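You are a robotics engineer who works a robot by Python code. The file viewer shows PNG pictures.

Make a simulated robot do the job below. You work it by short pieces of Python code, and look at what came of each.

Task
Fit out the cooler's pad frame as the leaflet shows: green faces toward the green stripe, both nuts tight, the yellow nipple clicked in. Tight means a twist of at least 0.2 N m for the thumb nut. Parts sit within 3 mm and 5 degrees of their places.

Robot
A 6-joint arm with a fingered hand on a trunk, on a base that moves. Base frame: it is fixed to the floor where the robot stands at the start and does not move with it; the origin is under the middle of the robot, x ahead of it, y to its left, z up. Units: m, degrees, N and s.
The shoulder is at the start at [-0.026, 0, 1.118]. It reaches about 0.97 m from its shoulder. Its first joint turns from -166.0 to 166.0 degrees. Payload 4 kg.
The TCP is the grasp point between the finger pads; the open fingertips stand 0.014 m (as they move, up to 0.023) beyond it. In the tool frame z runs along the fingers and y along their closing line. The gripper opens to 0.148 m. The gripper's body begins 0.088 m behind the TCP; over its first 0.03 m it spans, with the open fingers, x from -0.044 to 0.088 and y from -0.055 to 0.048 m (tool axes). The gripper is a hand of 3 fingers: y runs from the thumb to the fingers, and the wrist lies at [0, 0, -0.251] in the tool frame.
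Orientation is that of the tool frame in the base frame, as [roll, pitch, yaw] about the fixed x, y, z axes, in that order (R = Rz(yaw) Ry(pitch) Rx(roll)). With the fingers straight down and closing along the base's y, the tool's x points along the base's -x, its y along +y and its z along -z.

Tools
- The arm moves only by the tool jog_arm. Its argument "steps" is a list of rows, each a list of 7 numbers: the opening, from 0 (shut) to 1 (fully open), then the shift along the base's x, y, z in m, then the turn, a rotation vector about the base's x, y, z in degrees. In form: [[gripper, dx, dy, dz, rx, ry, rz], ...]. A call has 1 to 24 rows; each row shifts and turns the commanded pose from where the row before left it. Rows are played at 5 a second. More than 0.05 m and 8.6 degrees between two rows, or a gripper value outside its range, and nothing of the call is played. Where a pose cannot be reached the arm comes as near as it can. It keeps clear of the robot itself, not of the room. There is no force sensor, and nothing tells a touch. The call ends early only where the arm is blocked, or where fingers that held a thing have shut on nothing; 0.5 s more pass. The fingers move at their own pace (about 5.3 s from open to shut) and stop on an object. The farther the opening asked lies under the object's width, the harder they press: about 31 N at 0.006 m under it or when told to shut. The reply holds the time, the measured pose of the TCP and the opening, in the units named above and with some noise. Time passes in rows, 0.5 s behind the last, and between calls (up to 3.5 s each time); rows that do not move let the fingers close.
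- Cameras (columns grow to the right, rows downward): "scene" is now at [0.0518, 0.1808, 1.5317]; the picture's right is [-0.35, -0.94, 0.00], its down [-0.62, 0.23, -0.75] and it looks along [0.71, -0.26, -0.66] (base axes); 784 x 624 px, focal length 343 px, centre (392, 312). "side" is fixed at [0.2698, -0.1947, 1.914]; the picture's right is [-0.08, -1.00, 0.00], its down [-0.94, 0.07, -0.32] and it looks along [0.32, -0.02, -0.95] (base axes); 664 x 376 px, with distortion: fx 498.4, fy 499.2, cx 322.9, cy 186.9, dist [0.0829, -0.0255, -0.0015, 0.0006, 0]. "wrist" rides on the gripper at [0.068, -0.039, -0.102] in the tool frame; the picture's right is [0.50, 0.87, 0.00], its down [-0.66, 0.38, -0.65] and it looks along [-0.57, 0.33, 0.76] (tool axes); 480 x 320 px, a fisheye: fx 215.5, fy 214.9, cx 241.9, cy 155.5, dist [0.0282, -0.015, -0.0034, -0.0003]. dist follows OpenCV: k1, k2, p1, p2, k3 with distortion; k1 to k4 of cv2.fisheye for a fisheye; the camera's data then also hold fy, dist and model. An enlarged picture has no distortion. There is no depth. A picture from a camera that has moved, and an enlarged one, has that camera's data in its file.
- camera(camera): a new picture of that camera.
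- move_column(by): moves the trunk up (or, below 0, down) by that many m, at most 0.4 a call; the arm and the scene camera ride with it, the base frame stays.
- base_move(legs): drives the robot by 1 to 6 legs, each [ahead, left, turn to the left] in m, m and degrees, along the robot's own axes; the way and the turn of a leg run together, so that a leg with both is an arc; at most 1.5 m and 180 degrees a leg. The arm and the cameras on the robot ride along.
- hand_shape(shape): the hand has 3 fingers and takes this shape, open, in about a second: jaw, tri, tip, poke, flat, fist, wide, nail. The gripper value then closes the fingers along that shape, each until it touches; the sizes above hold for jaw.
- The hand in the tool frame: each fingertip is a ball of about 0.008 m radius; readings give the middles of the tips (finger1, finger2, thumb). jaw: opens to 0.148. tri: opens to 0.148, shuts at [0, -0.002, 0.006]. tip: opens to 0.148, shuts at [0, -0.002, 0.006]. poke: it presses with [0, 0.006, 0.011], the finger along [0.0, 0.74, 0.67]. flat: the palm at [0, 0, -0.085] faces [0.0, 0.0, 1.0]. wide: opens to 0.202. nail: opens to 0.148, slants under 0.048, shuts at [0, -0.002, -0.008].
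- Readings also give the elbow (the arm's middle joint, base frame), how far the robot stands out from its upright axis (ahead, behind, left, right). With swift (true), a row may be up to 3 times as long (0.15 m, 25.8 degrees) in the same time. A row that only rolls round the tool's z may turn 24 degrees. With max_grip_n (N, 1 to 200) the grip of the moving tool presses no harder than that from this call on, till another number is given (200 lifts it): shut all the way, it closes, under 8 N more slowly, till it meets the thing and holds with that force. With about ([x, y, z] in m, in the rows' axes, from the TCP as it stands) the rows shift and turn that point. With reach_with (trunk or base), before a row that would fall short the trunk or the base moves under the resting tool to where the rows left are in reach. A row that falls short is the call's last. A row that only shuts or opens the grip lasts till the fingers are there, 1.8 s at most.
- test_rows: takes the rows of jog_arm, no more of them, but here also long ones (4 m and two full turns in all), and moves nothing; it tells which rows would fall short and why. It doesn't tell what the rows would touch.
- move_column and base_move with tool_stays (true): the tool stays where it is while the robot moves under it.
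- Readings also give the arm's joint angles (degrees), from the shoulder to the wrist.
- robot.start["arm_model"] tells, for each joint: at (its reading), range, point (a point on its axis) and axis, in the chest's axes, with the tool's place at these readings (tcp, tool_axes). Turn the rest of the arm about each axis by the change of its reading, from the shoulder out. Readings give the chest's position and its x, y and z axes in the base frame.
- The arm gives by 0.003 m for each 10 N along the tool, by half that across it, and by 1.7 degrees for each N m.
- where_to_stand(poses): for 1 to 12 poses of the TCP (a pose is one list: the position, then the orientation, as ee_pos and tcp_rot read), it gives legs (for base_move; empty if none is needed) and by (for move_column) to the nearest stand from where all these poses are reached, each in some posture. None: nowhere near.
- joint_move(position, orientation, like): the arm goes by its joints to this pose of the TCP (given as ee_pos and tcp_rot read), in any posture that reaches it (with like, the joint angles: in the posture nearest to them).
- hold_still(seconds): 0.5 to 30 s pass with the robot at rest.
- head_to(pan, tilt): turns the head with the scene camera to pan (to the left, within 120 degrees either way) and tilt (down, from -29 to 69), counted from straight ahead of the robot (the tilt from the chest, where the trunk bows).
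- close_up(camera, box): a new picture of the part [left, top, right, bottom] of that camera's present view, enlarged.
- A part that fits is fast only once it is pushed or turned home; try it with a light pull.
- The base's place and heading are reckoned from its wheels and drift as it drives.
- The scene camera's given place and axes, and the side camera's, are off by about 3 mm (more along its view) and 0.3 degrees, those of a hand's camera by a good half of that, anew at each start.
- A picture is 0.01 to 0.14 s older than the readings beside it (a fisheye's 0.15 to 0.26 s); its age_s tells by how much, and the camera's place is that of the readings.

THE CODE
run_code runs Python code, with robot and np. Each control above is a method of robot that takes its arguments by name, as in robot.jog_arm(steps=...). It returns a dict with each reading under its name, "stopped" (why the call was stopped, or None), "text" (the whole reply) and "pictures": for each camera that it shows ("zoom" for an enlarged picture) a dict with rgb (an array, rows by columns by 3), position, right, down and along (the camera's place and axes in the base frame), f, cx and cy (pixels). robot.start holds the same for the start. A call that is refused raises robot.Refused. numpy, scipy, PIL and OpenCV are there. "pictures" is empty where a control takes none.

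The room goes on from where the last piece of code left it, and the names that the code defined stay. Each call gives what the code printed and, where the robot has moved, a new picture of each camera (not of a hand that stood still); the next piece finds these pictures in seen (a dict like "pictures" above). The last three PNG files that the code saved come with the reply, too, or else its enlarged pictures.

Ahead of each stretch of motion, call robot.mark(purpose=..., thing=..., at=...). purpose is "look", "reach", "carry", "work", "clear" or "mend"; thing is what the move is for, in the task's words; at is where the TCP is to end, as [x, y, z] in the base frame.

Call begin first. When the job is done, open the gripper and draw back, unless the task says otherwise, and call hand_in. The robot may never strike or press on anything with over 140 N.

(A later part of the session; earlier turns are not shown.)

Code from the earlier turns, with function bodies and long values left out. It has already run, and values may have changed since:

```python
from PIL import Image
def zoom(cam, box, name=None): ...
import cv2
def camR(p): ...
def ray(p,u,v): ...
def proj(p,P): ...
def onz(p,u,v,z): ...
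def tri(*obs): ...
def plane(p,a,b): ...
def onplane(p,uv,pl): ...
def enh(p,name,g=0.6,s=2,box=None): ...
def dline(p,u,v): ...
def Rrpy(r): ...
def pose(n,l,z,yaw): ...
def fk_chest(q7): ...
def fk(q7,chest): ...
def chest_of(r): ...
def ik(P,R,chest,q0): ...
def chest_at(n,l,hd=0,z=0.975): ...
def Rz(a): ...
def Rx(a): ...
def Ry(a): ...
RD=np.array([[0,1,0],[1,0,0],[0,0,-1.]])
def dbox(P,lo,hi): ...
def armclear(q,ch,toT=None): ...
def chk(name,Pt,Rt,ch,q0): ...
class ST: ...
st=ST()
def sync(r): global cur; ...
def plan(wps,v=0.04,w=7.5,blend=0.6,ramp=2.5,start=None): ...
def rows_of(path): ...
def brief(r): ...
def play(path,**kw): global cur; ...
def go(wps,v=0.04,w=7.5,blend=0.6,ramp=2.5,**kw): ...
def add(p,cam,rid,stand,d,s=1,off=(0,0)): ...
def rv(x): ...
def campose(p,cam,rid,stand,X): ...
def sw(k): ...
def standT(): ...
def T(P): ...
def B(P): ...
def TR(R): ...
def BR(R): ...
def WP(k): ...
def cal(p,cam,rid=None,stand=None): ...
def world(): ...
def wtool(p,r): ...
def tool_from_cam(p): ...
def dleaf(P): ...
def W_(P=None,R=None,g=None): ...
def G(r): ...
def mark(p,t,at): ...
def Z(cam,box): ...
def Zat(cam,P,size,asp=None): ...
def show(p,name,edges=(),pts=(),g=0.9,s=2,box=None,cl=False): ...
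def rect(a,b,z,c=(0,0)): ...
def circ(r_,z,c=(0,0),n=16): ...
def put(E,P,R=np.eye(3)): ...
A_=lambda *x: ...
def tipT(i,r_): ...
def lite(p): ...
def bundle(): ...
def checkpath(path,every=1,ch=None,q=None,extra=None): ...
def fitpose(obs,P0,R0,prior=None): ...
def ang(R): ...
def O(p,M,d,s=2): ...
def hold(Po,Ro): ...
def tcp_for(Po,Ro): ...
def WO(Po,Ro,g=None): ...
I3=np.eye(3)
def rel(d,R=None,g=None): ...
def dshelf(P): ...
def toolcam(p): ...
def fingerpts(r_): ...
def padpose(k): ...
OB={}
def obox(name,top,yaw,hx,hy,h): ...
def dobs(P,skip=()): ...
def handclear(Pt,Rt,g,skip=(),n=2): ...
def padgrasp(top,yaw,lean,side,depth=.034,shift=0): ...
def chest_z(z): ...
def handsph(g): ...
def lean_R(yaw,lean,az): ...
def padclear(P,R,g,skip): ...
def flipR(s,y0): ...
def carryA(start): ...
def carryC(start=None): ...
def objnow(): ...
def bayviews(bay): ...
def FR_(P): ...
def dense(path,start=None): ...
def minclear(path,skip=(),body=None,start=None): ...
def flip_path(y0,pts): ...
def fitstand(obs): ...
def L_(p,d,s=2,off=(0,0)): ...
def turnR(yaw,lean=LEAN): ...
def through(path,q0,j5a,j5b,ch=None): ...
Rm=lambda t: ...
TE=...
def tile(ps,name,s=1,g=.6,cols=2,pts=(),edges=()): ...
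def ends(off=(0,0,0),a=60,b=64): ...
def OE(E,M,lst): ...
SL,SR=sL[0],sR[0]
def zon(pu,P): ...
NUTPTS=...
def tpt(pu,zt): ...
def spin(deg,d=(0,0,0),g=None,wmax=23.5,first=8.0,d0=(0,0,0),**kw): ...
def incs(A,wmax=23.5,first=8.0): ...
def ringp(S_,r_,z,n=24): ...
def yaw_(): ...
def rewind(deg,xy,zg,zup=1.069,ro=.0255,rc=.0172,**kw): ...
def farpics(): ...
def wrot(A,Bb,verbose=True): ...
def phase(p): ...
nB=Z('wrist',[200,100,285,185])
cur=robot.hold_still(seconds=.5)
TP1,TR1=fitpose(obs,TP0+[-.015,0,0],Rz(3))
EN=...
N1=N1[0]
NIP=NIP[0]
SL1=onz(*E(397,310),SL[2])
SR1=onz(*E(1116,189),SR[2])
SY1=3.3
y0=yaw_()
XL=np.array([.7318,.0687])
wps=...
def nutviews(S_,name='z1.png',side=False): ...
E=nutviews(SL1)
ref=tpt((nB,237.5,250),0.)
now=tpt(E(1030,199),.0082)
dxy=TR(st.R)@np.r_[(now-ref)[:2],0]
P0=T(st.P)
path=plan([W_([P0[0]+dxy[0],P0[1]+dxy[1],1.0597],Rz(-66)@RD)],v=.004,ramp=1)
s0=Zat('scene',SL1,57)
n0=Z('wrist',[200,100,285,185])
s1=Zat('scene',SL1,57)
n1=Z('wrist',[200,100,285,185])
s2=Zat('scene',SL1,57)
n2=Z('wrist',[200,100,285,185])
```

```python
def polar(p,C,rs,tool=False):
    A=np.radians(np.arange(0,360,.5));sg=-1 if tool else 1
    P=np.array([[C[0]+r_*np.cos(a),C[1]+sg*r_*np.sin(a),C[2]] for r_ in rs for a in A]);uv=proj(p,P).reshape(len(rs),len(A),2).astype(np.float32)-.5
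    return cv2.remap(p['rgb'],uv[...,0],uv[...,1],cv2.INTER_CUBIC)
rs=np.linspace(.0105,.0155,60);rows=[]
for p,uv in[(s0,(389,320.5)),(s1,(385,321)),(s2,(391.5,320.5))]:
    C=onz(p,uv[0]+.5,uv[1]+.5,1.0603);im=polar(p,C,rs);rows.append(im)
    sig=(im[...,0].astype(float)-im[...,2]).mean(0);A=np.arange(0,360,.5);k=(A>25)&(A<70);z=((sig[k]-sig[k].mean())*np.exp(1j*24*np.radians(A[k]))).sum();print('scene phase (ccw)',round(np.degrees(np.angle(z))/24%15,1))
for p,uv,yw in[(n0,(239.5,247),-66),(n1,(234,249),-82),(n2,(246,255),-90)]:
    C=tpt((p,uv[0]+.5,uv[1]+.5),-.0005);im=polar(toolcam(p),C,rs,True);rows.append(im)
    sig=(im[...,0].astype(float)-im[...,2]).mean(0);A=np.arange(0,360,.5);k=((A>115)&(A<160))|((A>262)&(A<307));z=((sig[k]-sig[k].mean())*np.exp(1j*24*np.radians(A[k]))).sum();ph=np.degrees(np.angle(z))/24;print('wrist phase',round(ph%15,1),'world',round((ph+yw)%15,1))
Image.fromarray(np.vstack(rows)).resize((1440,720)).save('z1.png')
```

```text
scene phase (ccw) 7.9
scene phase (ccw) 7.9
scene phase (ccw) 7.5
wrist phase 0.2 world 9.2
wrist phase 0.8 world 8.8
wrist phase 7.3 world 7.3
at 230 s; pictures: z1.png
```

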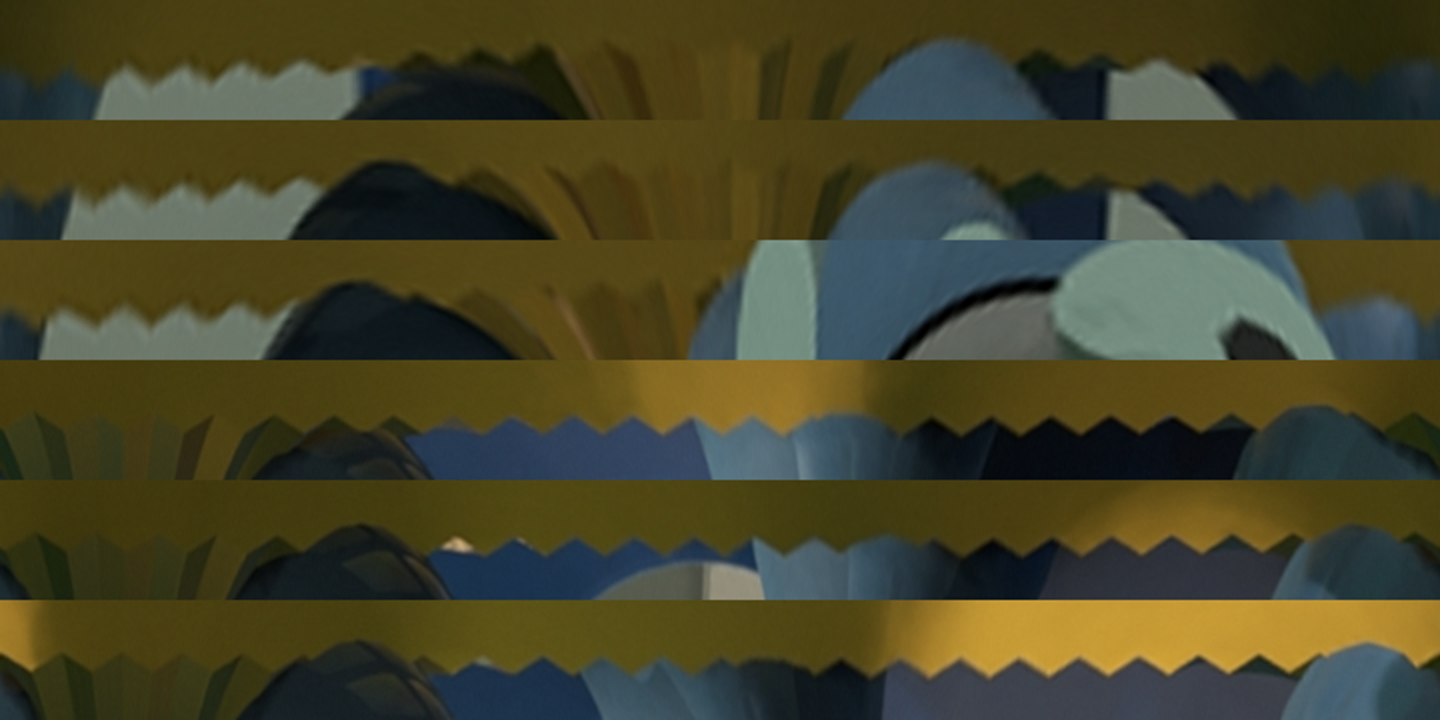

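```python
FARB=[[20,60,100,140],[10,130,90,210],[375,100,455,180]]
FA_=farpics()
play([(st.P,st.R,G(.026))]);print(cur['fingertips'])
FB_=farpics();wrot(FA_,FB_)
tile(FB_,'z1.png',cols=3,g=.7)
```

```text
t 230.8 stopped None T [0.7333 0.0676 1.0612] err mm [ 0.2 -1.2  1.5] rot err [0.2  0.3  0.07] w 0.0342 q [-4.4, 24.9, 0.0, 49.4, -0.6, 94.0, 114.4] chest [0.0889, -0.2301, 0.9796]
[[0.0219, 0.0088, 0.0037], [-0.0224, 0.0066, 0.0041], [-0.0002, -0.0211, 0.005]]
105 hand turned clockwise by [0.946 1.083 1.111]
119 hand turned clockwise by [1.086 1.115 1.136]
64 hand turned clockwise by [1.058 1.16  1.674]
at 231 s; pictures: scene, wrist, side, z1.png
```

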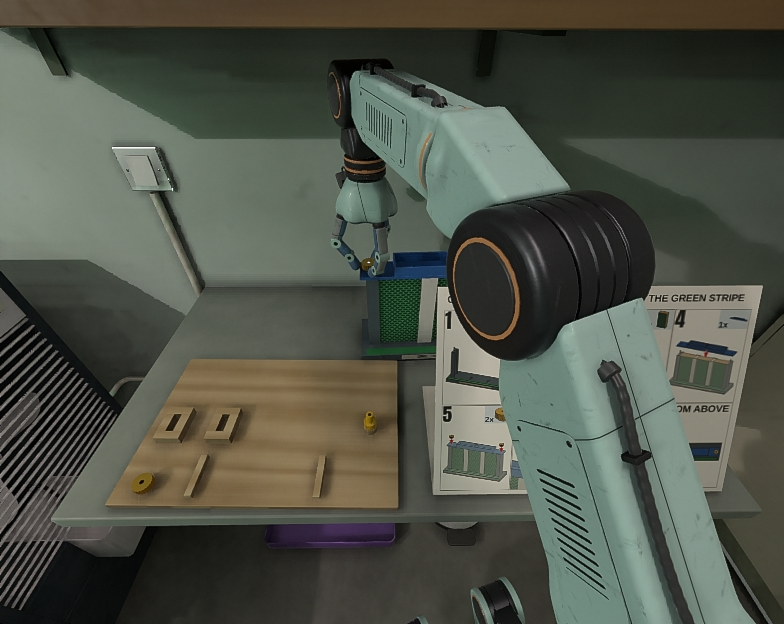

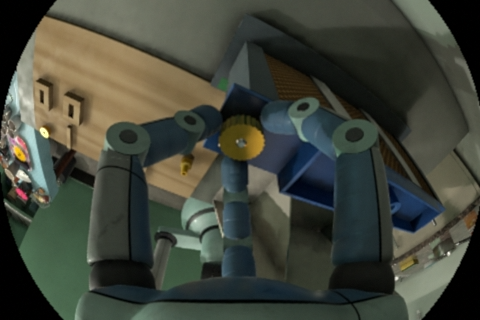

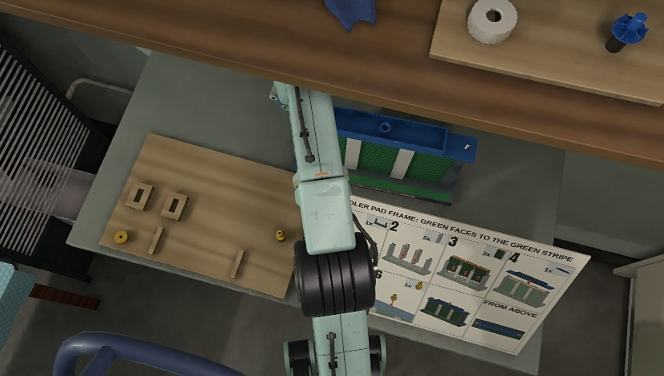

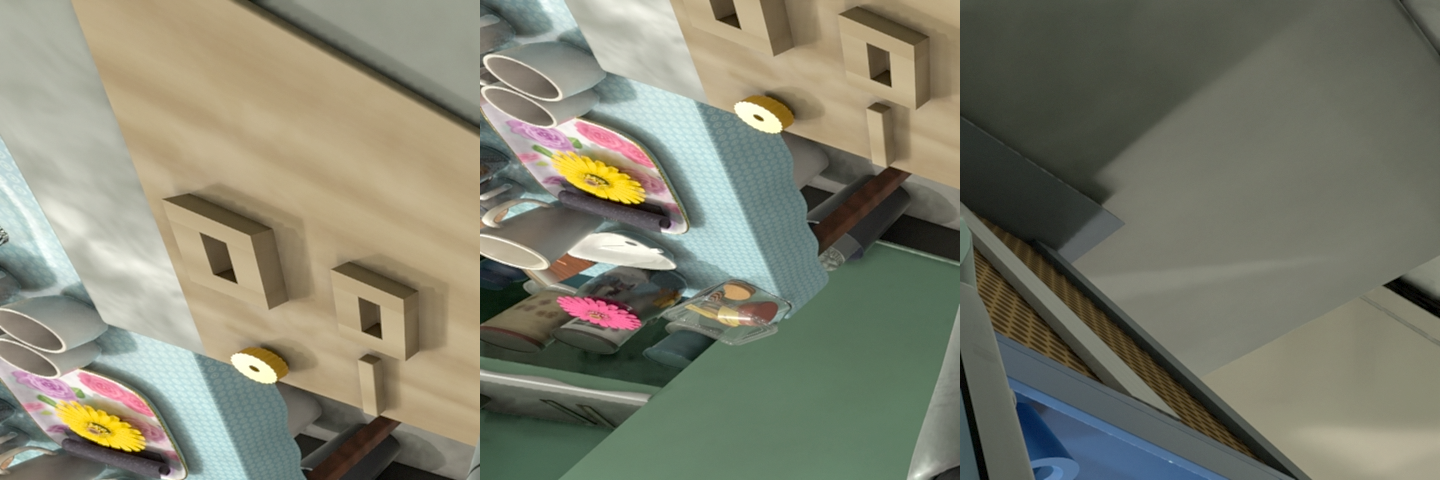

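```python
obox('nutL',np.r_[SL1[:2],1.0605],0,.012,.012,.015)
P0=T(st.P);GN1=np.array([N1[0],N1[1],.885]);YN=40
wps=[W_([P0[0],P0[1],1.081],Rz(-88)@RD,G(.026)),W_([.68,.135,1.077],Rz(-68)@RD,G(.026)),W_([.54,.285,1.0],Rz(-5)@RD,G(.027)),W_(GN1+[.004,-.003,.055],Rz(YN-3)@RD,G(.028)),W_(GN1+[0,0,.03],Rz(YN)@RD,G(.028))]
lift=plan(wps[:1],v=.01,ramp=1)[:-1]
path=lift+plan(wps,v=.032,w=8.3,blend=.4,ramp=2.5,start=lift[-1]);print(len(path))
m=minclear(path,skip=('trP',));checkpath(path,every=2,extra=lambda P,R,g:handclear(P,R,g))
t=robot.test_rows(steps=rows_of(path));print(t['text'])
```

```text
21
min clear [((0.0018, 0), 'nutL'), ((0.0065, 0), 'frame'), ((0.0073, 3), 'studL'), ((0.0156, 0), 'trW')]
0 [0.733 0.069 1.065] [ -5.  25.  48.  -1.  95. 114.] ok [0.022, 0.017, 0.136] hand 0.1 nutL/f10:2 trP/f00:5
2 [0.73  0.072 1.078] [ -5.  25.  46.  -1.  97. 112.] ok [0.01, 0.007, 0.14] hand 0.087 nutL/f00:6 studL/f00:13
4 [0.701 0.108 1.079] [-10.  23.  50.  -2.  95. 106.] ok [0.009, 0.005, 0.15] hand 0.086 nutL/f00:16 trP/f00:23
6 [0.663 0.153 1.068] [-17.  21.  56.  -3.  92.  97.] ok [0.02, 0.012, 0.161] hand 0.097 trP/f00:64 nutL/f01:67
8 [0.627 0.192 1.048] [-23.  20.  62.  -5.  88.  87.] ok [0.037, 0.043, 0.172] hand 0.117 shelf/j6:87 trP/f11:103
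10 [0.591 0.231 1.028] [-29.  20.  65.  -6.  84.  77.] ok [0.058, 0.078, 0.187] hand 0.138 shelf/j6:108 hold1/f20:134
12 [0.554 0.27  1.008] [-34.  21.  67.  -7.  82.  66.] ok [0.082, 0.114, 0.203] hand 0.164 hold1/f20:109 tray/f00:124
14 [0.516 0.307 0.986] [-40.  24.  68.  -8.  79.  56.] ok [0.116, 0.153, 0.221] hand 0.198 hold1/f10:87 hold2/f00:91
16 [0.476 0.344 0.962] [-45.  27.  68.  -9.  77.  45.] ok [0.156, 0.194, 0.238] hand 0.236 hold1/f10:64 hold2/f00:66
18 [0.44  0.378 0.936] [-49.  31.  67.  -9.  75.  35.] ok [0.198, 0.234, 0.252] hand 0.277 hold2/f10:48 tray/f00:52
20 [0.434 0.383 0.915] [-50.  32.  68.  -9.  72.  32.] ok [0.219, 0.249, 0.252] hand 0.298 tray/f00:31 hold2/f10:37
every row is in reach
fingertips at the last pose, as now bent (base frame): [[0.541, 0.233, 0.911], [0.554, 0.191, 0.911], [0.52, 0.202, 0.911]]
at 231 s; pictures: scene, wrist, side
```

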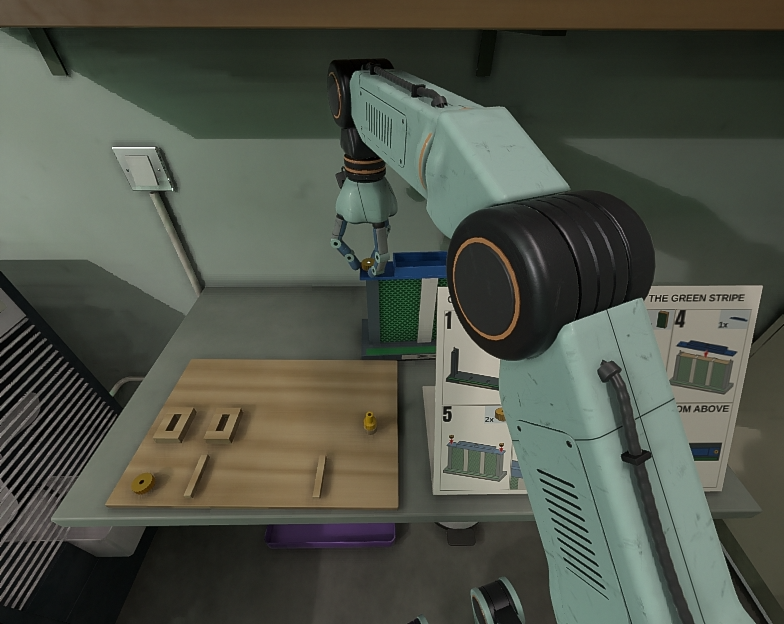

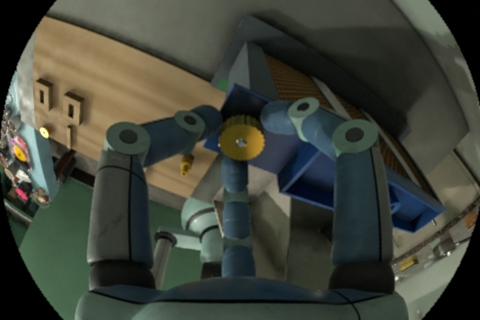

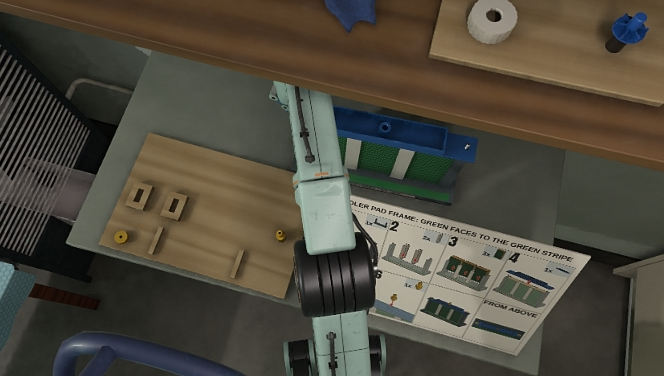

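```python
mark('reach','second thumb nut',GN1)
play(path,max_grip_n=14)
w=Z('wrist',[170,50,310,190]);show(w,'z1.png',pts=[N1],g=.6,s=2)
c=Zat('scene',N1+[0,0,.015],80);show(c,'z2.png',pts=[N1]+[T(st.P)+TR(st.R)@tipT(i,.028) for i in range(3)],g=.6,s=1.3)
E=tile([Zat('side',S_,60) for S_ in(SL1,SR1,TP1+[0,0,.025])],'z3.png',edges=put(TE,TP1,Rz(3.14)))
print(T(fk(np.array(cur['joint angles'],float),chest_of(cur))[0]))
```

```text
t 235.4 stopped None T [0.4325 0.3831 0.9152] err mm [-1.4  0.1  0.2] rot err [-0.29 -0.12 -0.13] w 0.0388 q [-49.8, 32.1, 0.0, 67.9, -9.6, 72.8, 32.3] chest [0.0889, -0.2301, 0.9796]
[0.4323 0.3836 0.9143]
at 235 s; pictures: scene, wrist, side, z1.png, z2.png, z3.png
```

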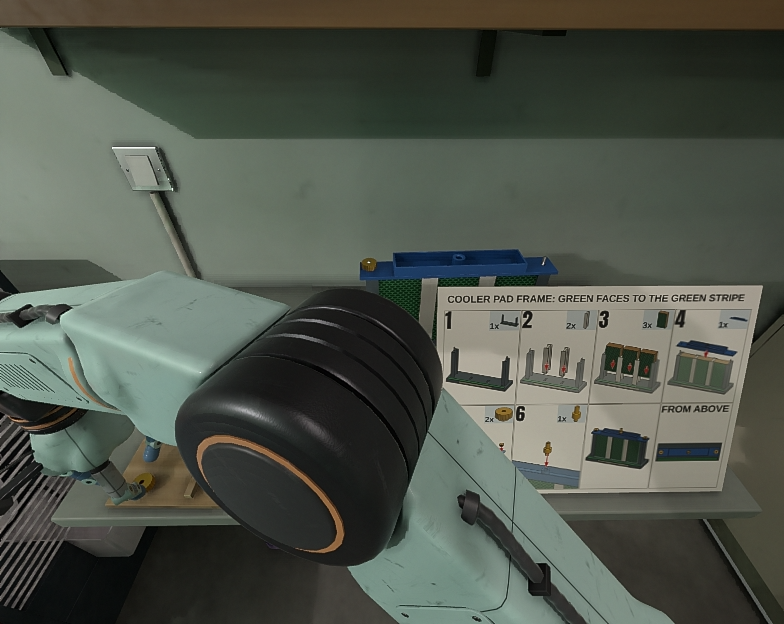

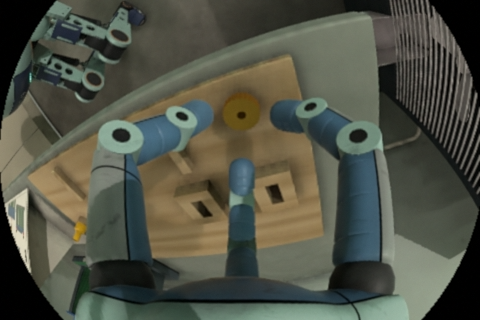

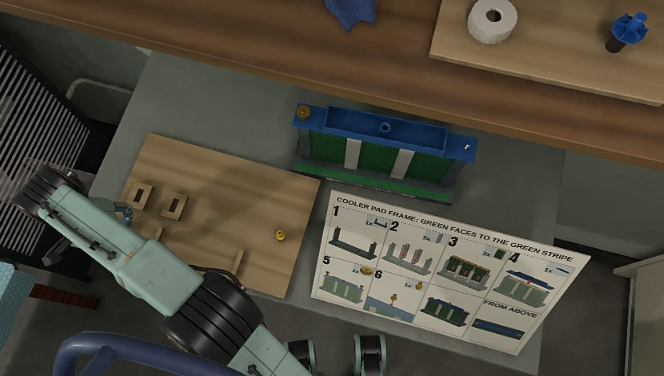

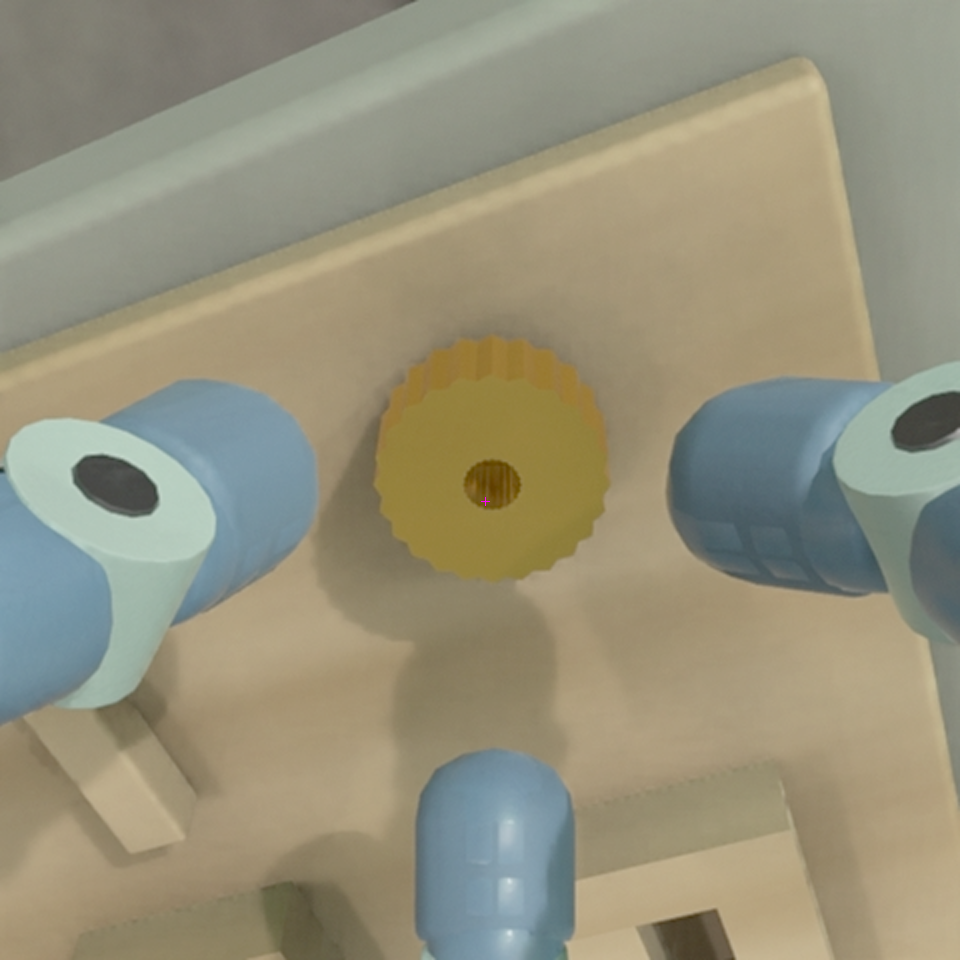

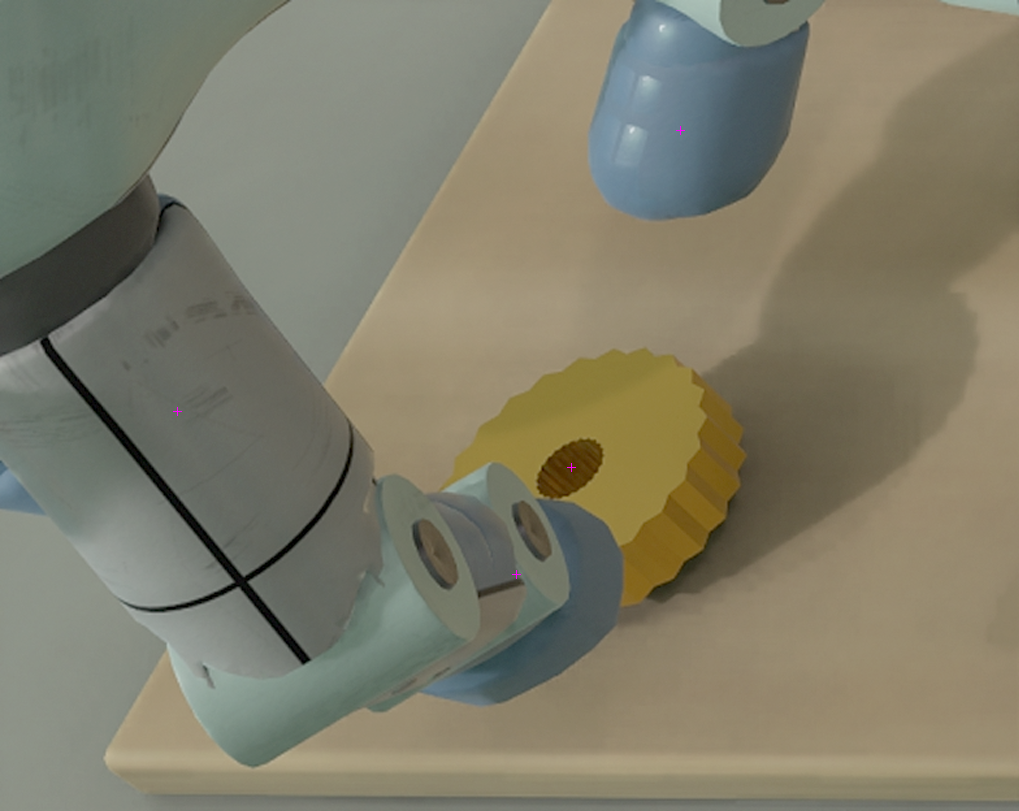

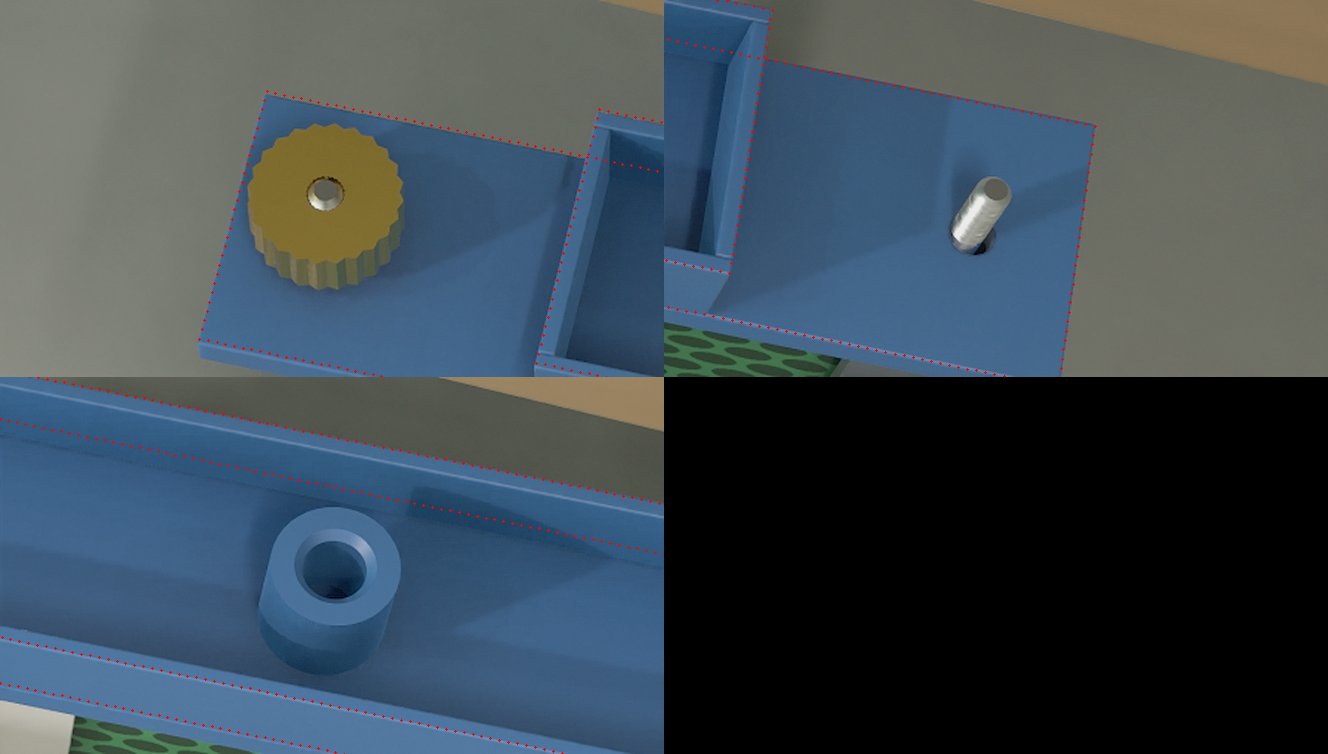

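```python
EB=tile([Zat(c_,S_,60) for c_ in('scene','side') for S_ in(TP1+[0,0,.025],SR1)],'z2.png',g=.7)
go([W_(GN1+[0,0,-.0003],None,G(.0255))],v=.01,ramp=1.5)
play([(st.P,st.R,G(.0172))],max_grip_n=14)
print(np.array(cur['fingertips']))
wN=Z('wrist',[200,100,285,185]);show(wN,'z1.png',g=.6,s=1)
```

```text
t 236.6 stopped None T [0.4338 0.3833 0.8849] err mm [-0.2  0.3  0.2] rot err [-0.28  0.03 -0.33] w 0.0346 q [-49.2, 33.2, 0.0, 70.8, -9.7, 68.8, 32.5] chest [0.0889, -0.2301, 0.9796]
t 237.9 stopped None T [0.4337 0.3834 0.8848] err mm [-0.3  0.4  0.1] rot err [-0.28  0.03 -0.33] w 0.023 q [-49.2, 33.2, 0.0, 70.8, -9.7, 68.7, 32.5] chest [0.0889, -0.2301, 0.9796]
[[ 0.016   0.0098  0.005 ]
 [-0.0163  0.0103  0.0048]
 [ 0.0003 -0.0169  0.0047]]
at 238 s; pictures: scene, wrist, side, z2.png, z1.png
```

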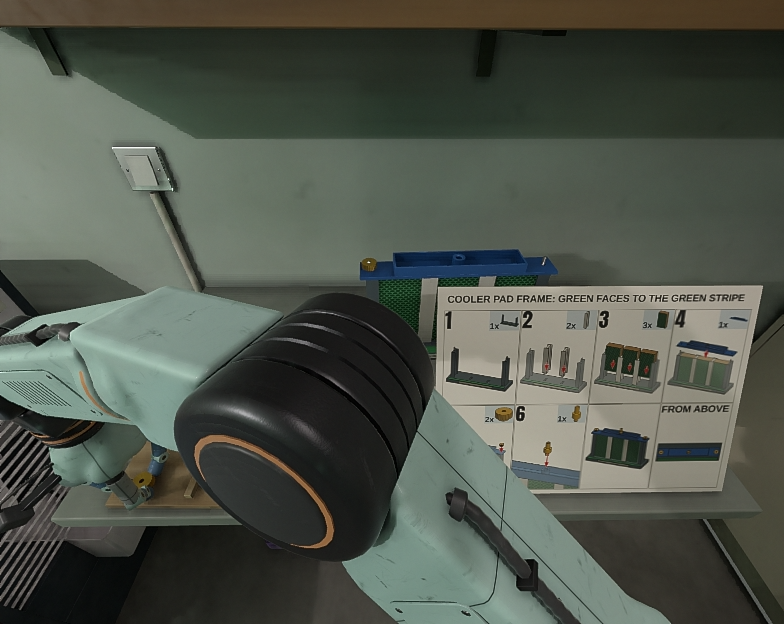

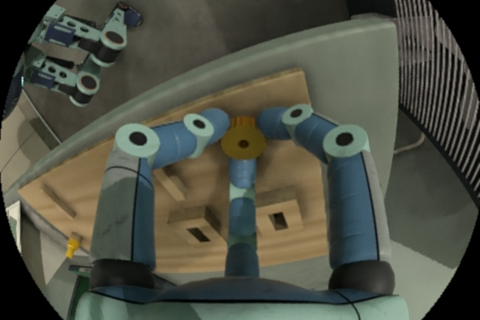

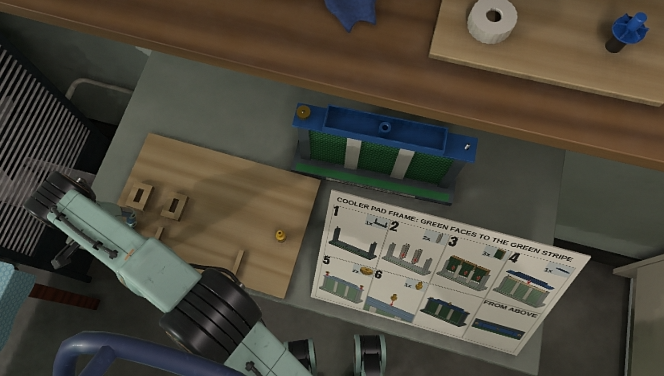

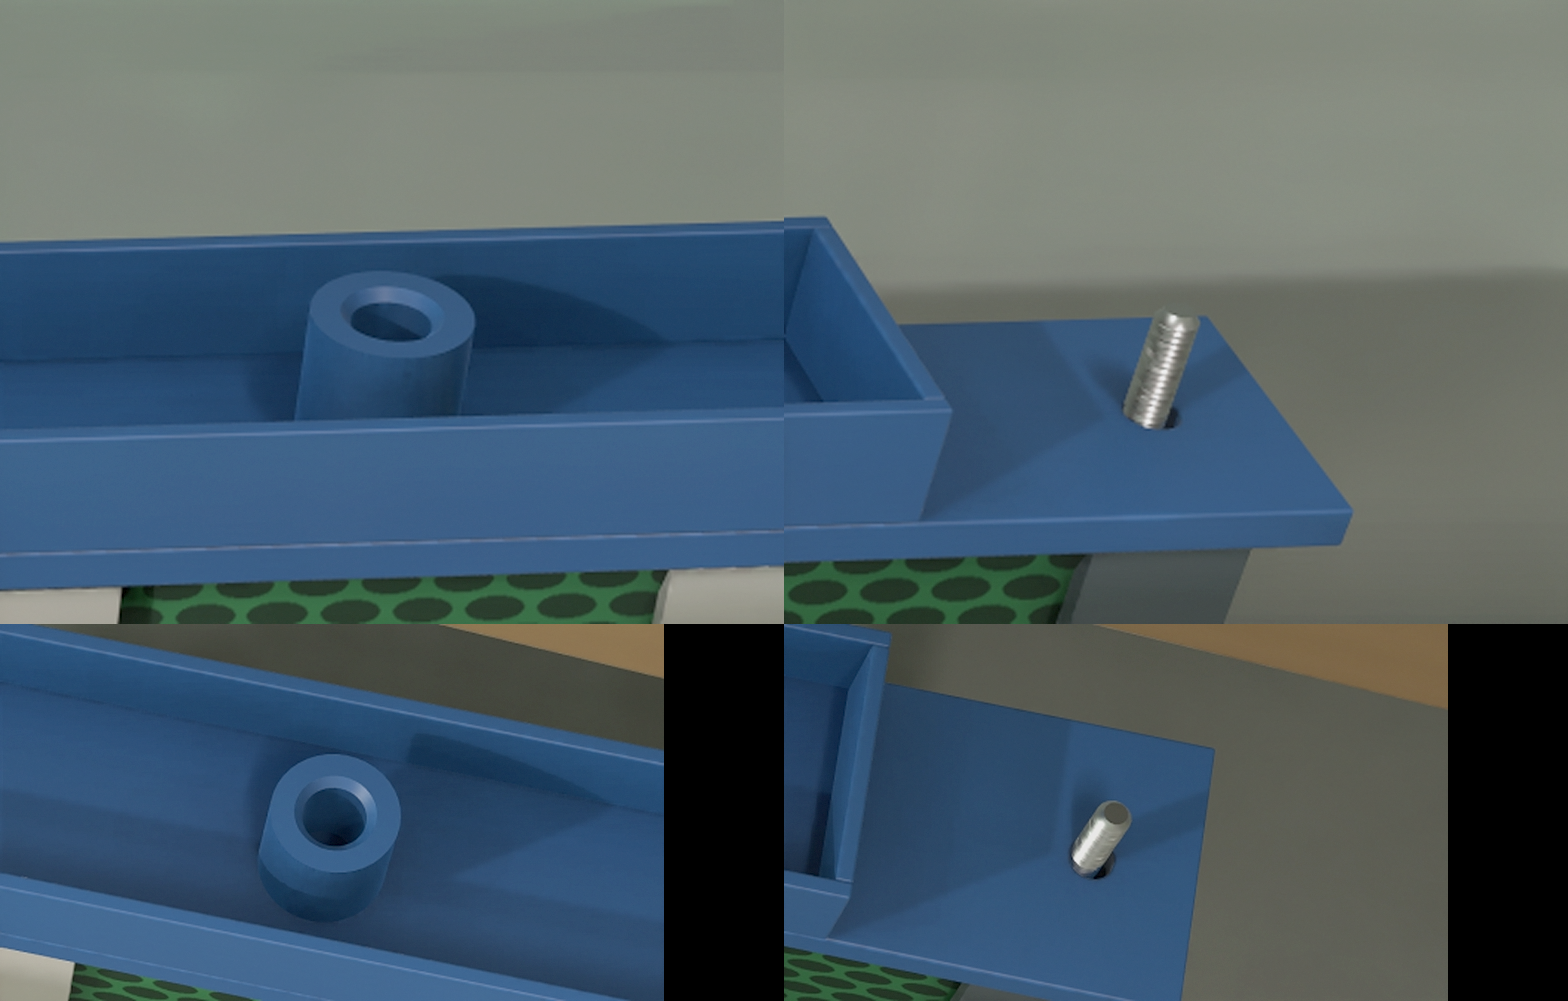

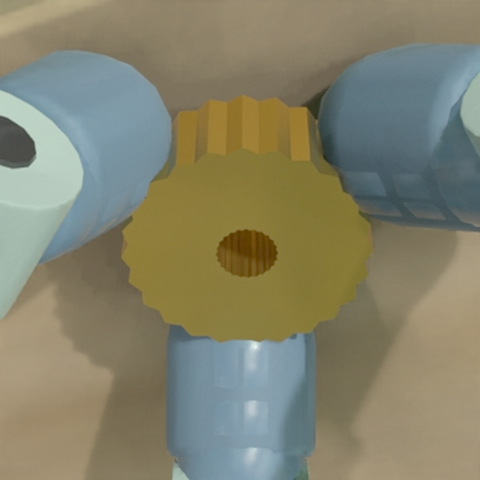

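```python
BO=tri(EB(392.5,314),EB(335.5,813));SRn=tri(EB(1178.5,317),EB(1116,812.5));print(BO,SRn,SR1);BO=BO[0];SR1=SRn[0]
hold(np.array([T(st.P)[0],T(st.P)[1],.8695]),I3)
P0=T(st.P);YR=150
wps=[W_(P0+[0,0,.04],Rz(YN+3)@RD),W_([.63,.14,1.055],Rz(85)@RD),W_([.672,0,1.066],Rz(108)@RD),W_([.688,-.15,1.068],Rz(132)@RD),W_([.715,-.228,1.079],Rz(YR-4)@RD),W_([SR1[0],SR1[1],1.0795],Rz(YR)@RD)]
path=plan(wps,v=.04,w=8,blend=.5,ramp=3.5);print(len(path))
m=minclear(path,skip=('tray','table'),body=NUTPTS);checkpath(path,every=1,extra=lambda P,R,g:handclear(P,R,g))
```

```text
(array([ 0.7405, -0.0882,  1.0656]), [0.2, 0.2]) (array([ 0.7513, -0.2443,  1.0601]), [0.3, 0.3]) [ 0.7508 -0.2439  1.0611]
24
min clear [((-0.0005, 20), 'trW'), ((0.0011, 20), 'held-trW'), ((0.003, 22), 'held-studR'), ((0.0039, 21), 'studR')]
0 [0.434 0.383 0.89 ] [-49.  33.  71. -10.  69.  32.] ok [0.236, 0.262, 0.249] hand 0.319 tray/f00:6 table/f00:14
1 [0.435 0.381 0.906] [-49.  32.  69. -10.  71.  30.] ok [0.225, 0.252, 0.25] hand 0.305 tray/f00:22 table/f00:30
2 [0.443 0.372 0.927] [-49.  30.  69.  -9.  73.  26.] ok [0.204, 0.237, 0.25] hand 0.284 tray/f00:43 hold2/f10:45
3 [0.462 0.348 0.943] [-46.  27.  71.  -9.  74.  19.] ok [0.179, 0.213, 0.242] hand 0.259 hold2/f10:50 hold1/f10:52
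4 [0.485 0.32  0.959] [-43.  24.  73.  -8.  74.  11.] ok [0.154, 0.188, 0.231] hand 0.236 hold1/f10:60 bar1/f20:66
5 [0.507 0.292 0.974] [-39.  21.  75.  -8.  75.   2.] ok [0.13, 0.163, 0.219] hand 0.212 hold1/f00:75 bar1/f00:82
6 [0.53  0.264 0.989] [-36.  18.  75.  -7.  76.  -6.] ok [0.107, 0.139, 0.207] hand 0.19 hold1/f00:90 tray/f00:105
7 [0.553 0.236 1.004] [-32.  17.  75.  -6.  78. -15.] ok [0.087, 0.115, 0.196] hand 0.169 hold1/f00:109 tray/f00:120
8 [0.575 0.208 1.019] [-28.  15.  75.  -6.  80. -25.] ok [0.069, 0.092, 0.185] hand 0.149 shelf/j6:120 hold1/f00:133
9 [0.598 0.18  1.034] [-24.  14.  73.  -5.  82. -34.] ok [0.051, 0.069, 0.175] hand 0.132 shelf/j6:102 trP/f12:120
10 [0.62  0.151 1.048] [-20.  14.  71.  -4.  84. -43.] ok [0.035, 0.046, 0.169] hand 0.117 shelf/j6:87 trP/f21:89
11 [0.636 0.118 1.056] [-15.  13.  71.  -3.  85. -53.] ok [0.026, 0.031, 0.163] hand 0.087 trP/f11:59 frame/f10:68
12 [0.648 0.082 1.06 ] [-11.  11.  73.  -2.  85. -64.] ok [0.022, 0.02, 0.158] hand 0.046 trP/f11:33 frame/f10:41
13 [0.659 0.044 1.063] [ -6.   9.  74.  -1.  84. -75.] ok [0.018, 0.011, 0.158] hand 0.024 leaf/cam:25 trP/f11:26
14 [0.669 0.007 1.065] [ -1.   8.  75.  -0.  85. -86.] ok [0.015, 0.007, 0.161] hand 0.032 trW/f11:13 trP/f10:23
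15 [ 0.675 -0.031  1.066] [  4.   7.  76.   1.  84. -97.] ok [0.013, 0.004, 0.161] hand 0.04 trW/f11:11 trP/f10:22
16 [ 0.679 -0.07   1.067] [  10.    7.   78.    2.   84. -109.] ok [0.012, 0.003, 0.162] hand 0.048 trW/f11:12 trP/f10:22
17 [ 0.684 -0.109  1.067] [  15.    6.   78.    3.   84. -120.] ok [0.01, 0.002, 0.164] hand 0.055 trW/f21:11 trP/f20:21
18 [ 0.689 -0.147  1.069] [  20.    7.   78.    4.   84. -132.] ok [0.009, 0.0, 0.165] hand 0.06 trW/f20:7 trP/f20:18
19 [ 0.7   -0.184  1.073] [  25.    9.   74.    5.   86. -143.] ok [0.008, -0.002, 0.167] hand 0.072 trW/f20:1 trP/f20:15
20 [ 0.714 -0.217  1.077] [  29.   12.   69.    6.   88. -153.] ok [0.006, -0.003, 0.168] hand 0.087 trW/f10:2 studR/f20:15
21 [ 0.733 -0.234  1.079] [  31.   16.   63.    6.   90. -158.] ok [0.008, -0.001, 0.164] hand 0.086 studR/f20:4 trW/f10:8
22 [ 0.747 -0.242  1.079] [  32.   19.   58.    6.   92. -160.] ok [0.008, 0.0, 0.159] hand 0.086 studR/f20:7 trW/f10:14
23 [ 0.751 -0.244  1.079] [  32.   20.   57.    6.   93. -161.] ok [0.008, 0.001, 0.156] hand 0.086 studR/f00:10 trW/f10:16
at 238 s; pictures: none, as the robot has not moved
```

```python
wz=Z('scene',[440,10,600,137]);ch=chest_of(cur)
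for q_,uvs,s_ in[((12.4,13.6,0,67.3,2.5,87.8,9.4),[(482,270),(848,283),(980,278)],1.5),((13.1,23.8,0,48.5,1.8,96.4,9.6),[(268,160),(448,266)],1)]:
    P,R,pts,axs=fk(np.array(q_,float),ch);Wc=T(pts[5]);a5=TR(axs[4]);a6=TR(axs[5]);u=np.cross(a5,a6)
    for uv in uvs:
        X_=onplane(wz,(uv[0]/s_,uv[1]/s_),(Wc+a6*.015,a6));print('back',round(-(X_-Wc)@a5,3),'up',round((X_-Wc)@u,4),X_)
wps=[W_(P0+[0,0,.04],Rz(YN+3)@RD),W_([.632,.14,1.055],Rz(85)@RD),W_([.67,0,1.066],Rz(108)@RD),W_([.683,-.16,1.066],Rz(132)@RD),W_([.703,-.245,1.075],Rz(YR-4)@RD),W_([.727,-.247,1.0795],Rz(YR)@RD),W_([SR1[0],SR1[1],1.0795],Rz(YR)@RD)]
path=plan(wps,v=.041,w=8,blend=.4,ramp=3.5);print(len(path))
m=minclear(path,skip=('tray','table'),body=NUTPTS);checkpath(path[12:],every=1,extra=lambda P,R,g:handclear(P,R,g))
```

```text
back 0.079 up 0.0409 [ 0.6434 -0.0801  1.3626]
back 0.174 up 0.0406 [ 0.5492 -0.0932  1.3665]
back 0.199 up 0.0413 [ 0.5251 -0.0965  1.3683]
back 0.078 up 0.0419 [ 0.6853 -0.0788  1.3638]
back 0.174 up 0.0416 [ 0.5907 -0.0914  1.3533]
24
min clear [((0.0029, 22), 'held-studR'), ((0.0057, 22), 'studR'), ((0.0078, 19), 'trW'), ((0.0148, 20), 'held-trW')]
0 [0.651 0.07  1.061] [ -9.  10.  73.  -2.  85. -67.] ok [0.02, 0.017, 0.158] hand 0.036 trP/f11:28 frame/f10:35
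1 [0.662 0.031 1.064] [ -4.   9.  75.  -1.  84. -79.] ok [0.017, 0.009, 0.159] hand 0.025 trP/f10:26 leaf/cam:26
2 [ 0.67  -0.008  1.066] [  1.   8.  76.   0.  84. -90.] ok [0.014, 0.006, 0.161] hand 0.034 trW/f11:12 trP/f10:24
3 [ 0.674 -0.048  1.066] [   7.    7.   78.    1.   84. -102.] ok [0.013, 0.005, 0.161] hand 0.04 trW/f11:13 trP/f10:24
4 [ 0.677 -0.088  1.066] [  12.    6.   79.    2.   83. -113.] ok [0.011, 0.003, 0.162] hand 0.047 trW/f11:15 trP/f10:25
5 [ 0.68  -0.128  1.066] [  17.    6.   80.    4.   83. -125.] ok [0.012, 0.003, 0.163] hand 0.051 trW/f21:13 trP/f20:24
6 [ 0.685 -0.167  1.067] [  23.    6.   79.    5.   84. -136.] ok [0.01, 0.002, 0.164] hand 0.056 trW/f21:10 trP/f20:21
7 [ 0.694 -0.206  1.071] [  28.    8.   76.    6.   85. -147.] ok [0.009, -0.001, 0.166] hand 0.065 trW/f20:13 trP/f20:17
8 [ 0.707 -0.238  1.075] [  32.   12.   71.    6.   87. -157.] ok [0.007, -0.003, 0.167] hand 0.079 trW/f10:13 trP/f20:16
9 [ 0.73  -0.245  1.079] [  32.   16.   64.    6.   90. -161.] ok [0.009, -0.001, 0.165] hand 0.086 studR/f20:6 trW/f10:15
10 [ 0.746 -0.245  1.079] [  32.   19.   59.    6.   92. -161.] ok [0.008, 0.0, 0.159] hand 0.086 studR/f20:8 trW/f10:16
11 [ 0.751 -0.244  1.079] [  32.   20.   57.    6.   93. -161.] ok [0.008, 0.001, 0.156] hand 0.086 studR/f00:10 trW/f10:16
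at 238 s; pictures: 620_zoom.png
```

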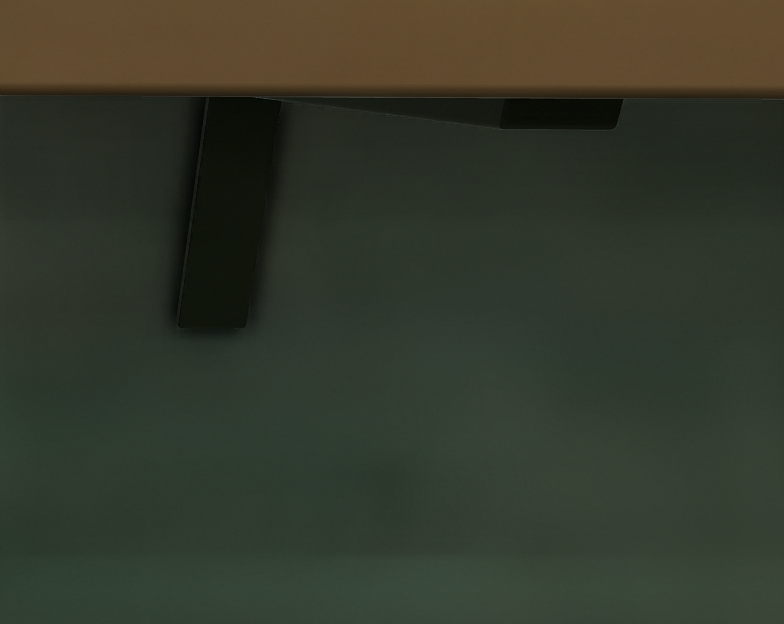

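```python
wps=[W_(P0+[0,0,.04],Rz(YN+3)@RD),W_([.632,.14,1.055],Rz(85)@RD),W_([.67,0,1.065],Rz(108)@RD),W_([.682,-.16,1.065],Rz(132)@RD),W_([.70,-.245,1.071],Rz(YR-4)@RD),W_([.725,-.247,1.0788],Rz(YR)@RD),W_([SR1[0],SR1[1],1.079],Rz(YR)@RD)]
path=plan(wps,v=.041,w=8,blend=.4,ramp=3.5);print(len(path))
m=minclear(path,skip=('tray','table'),body=NUTPTS);checkpath(path[18:],every=1)
t=robot.test_rows(steps=rows_of(path));print(t['text'][:40]);assert 'every row' in t['text'] and m>.002 and len(path)<=24
mark('carry','second thumb nut',[SR1[0],SR1[1],1.064])
play(path)
E=nutviews(SR1,side=True);print(cur["joints allow a turn about the tool's z of"],cur['fingertips'],T(fk(np.array(cur['joint angles'],float),chest_of(cur))[0]))
```

```text
24
min clear [((0.0022, 22), 'held-studR'), ((0.005, 22), 'studR'), ((0.0083, 19), 'trW'), ((0.0137, 20), 'trP')]
0 [ 0.684 -0.17   1.066] [  23.    6.   79.    5.   83. -137.] ok [0.011, 0.003, 0.163] hand 0.055 
1 [ 0.692 -0.209  1.068] [  28.    8.   77.    6.   85. -148.] ok [0.01, 0.001, 0.164] hand 0.063 
2 [ 0.706 -0.24   1.073] [  32.   11.   72.    6.   87. -158.] ok [0.008, -0.001, 0.166] hand 0.077 
3 [ 0.729 -0.246  1.078] [  32.   16.   64.    6.   90. -161.] ok [0.009, -0.001, 0.164] hand 0.087 
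4 [ 0.746 -0.245  1.079] [  32.   19.   59.    6.   92. -161.] ok [0.009, 0.001, 0.159] hand 0.086 
5 [ 0.751 -0.244  1.079] [  32.   20.   57.    6.   93. -161.] ok [0.009, 0.001, 0.156] hand 0.086 
every row is in reach
fingertips at the 
t 243.2 stopped None T [ 0.7484 -0.2439  1.0783] err mm [-2.9  0.4 -0.7] rot err [-0.24 -0.21 -0.23] w 0.0233 q [31.6, 19.8, 0.0, 57.6, 6.2, 92.2, -160.4] chest [0.0889, -0.2301, 0.9796]
[330.0, -10.0] [[0.016, 0.0094, 0.0061], [-0.0173, 0.0087, 0.0052], [-0.0006, -0.0187, 0.005]] [ 0.7502 -0.2437  1.0785]
at 243 s; pictures: scene, wrist, side, z1.png
```

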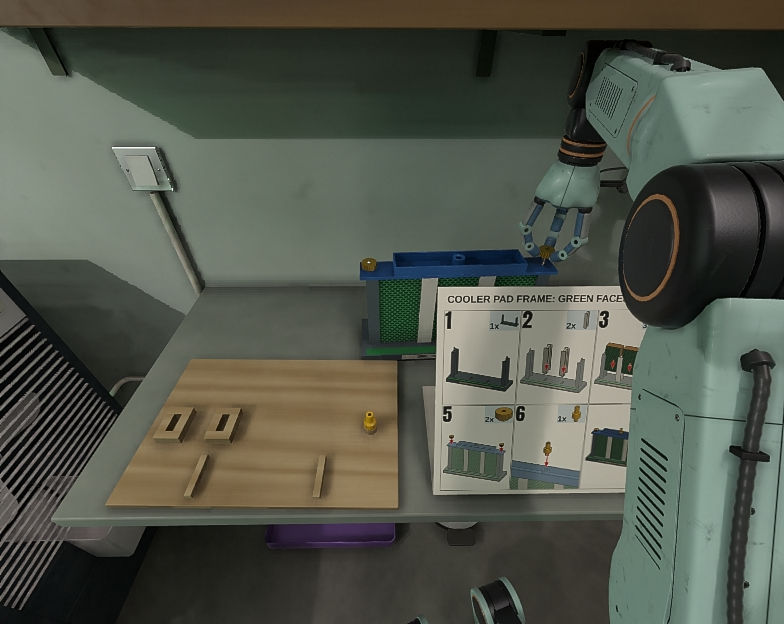

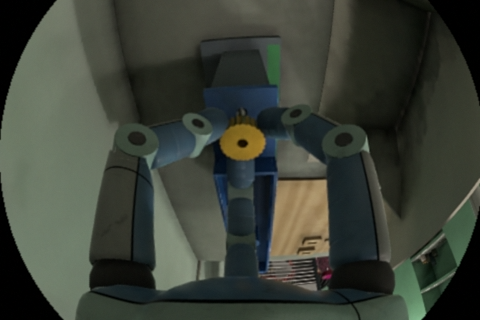

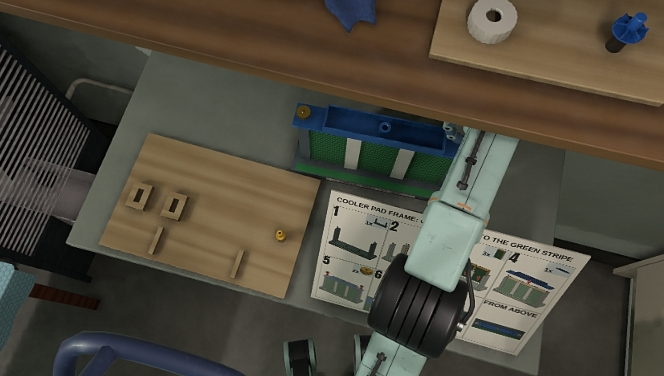

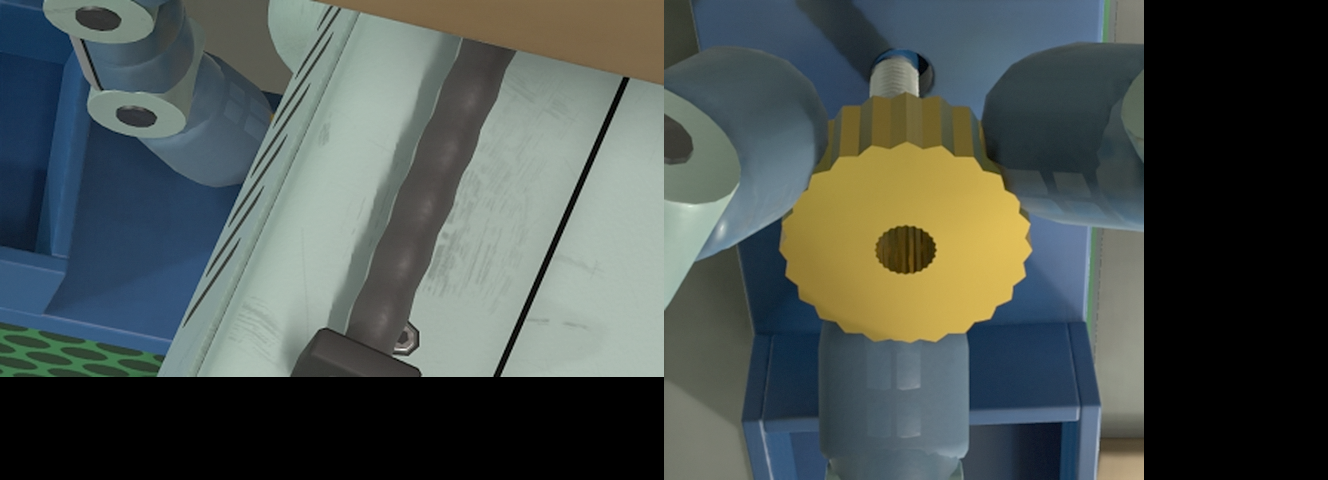

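```python
a=tpt(E(906,249.5),-.0003);b=tpt(E(895,75),1.0785-1.0454);print(a,b,TR(st.R)@(b-a))
E=tile([Zat('scene',np.r_[SR1[:2],1.062],57),Z('wrist',[200,100,285,185])],'z1.png',g=.7,pts=[np.r_[SR1[:2],z] for z in(1.0454,1.061,1.0785)])
```

```text
[-0.0002  0.0012 -0.0003] [ 0.0011 -0.001   0.0331] [ 0.0013 -0.0022 -0.0334]
at 243 s; pictures: z1.png
```

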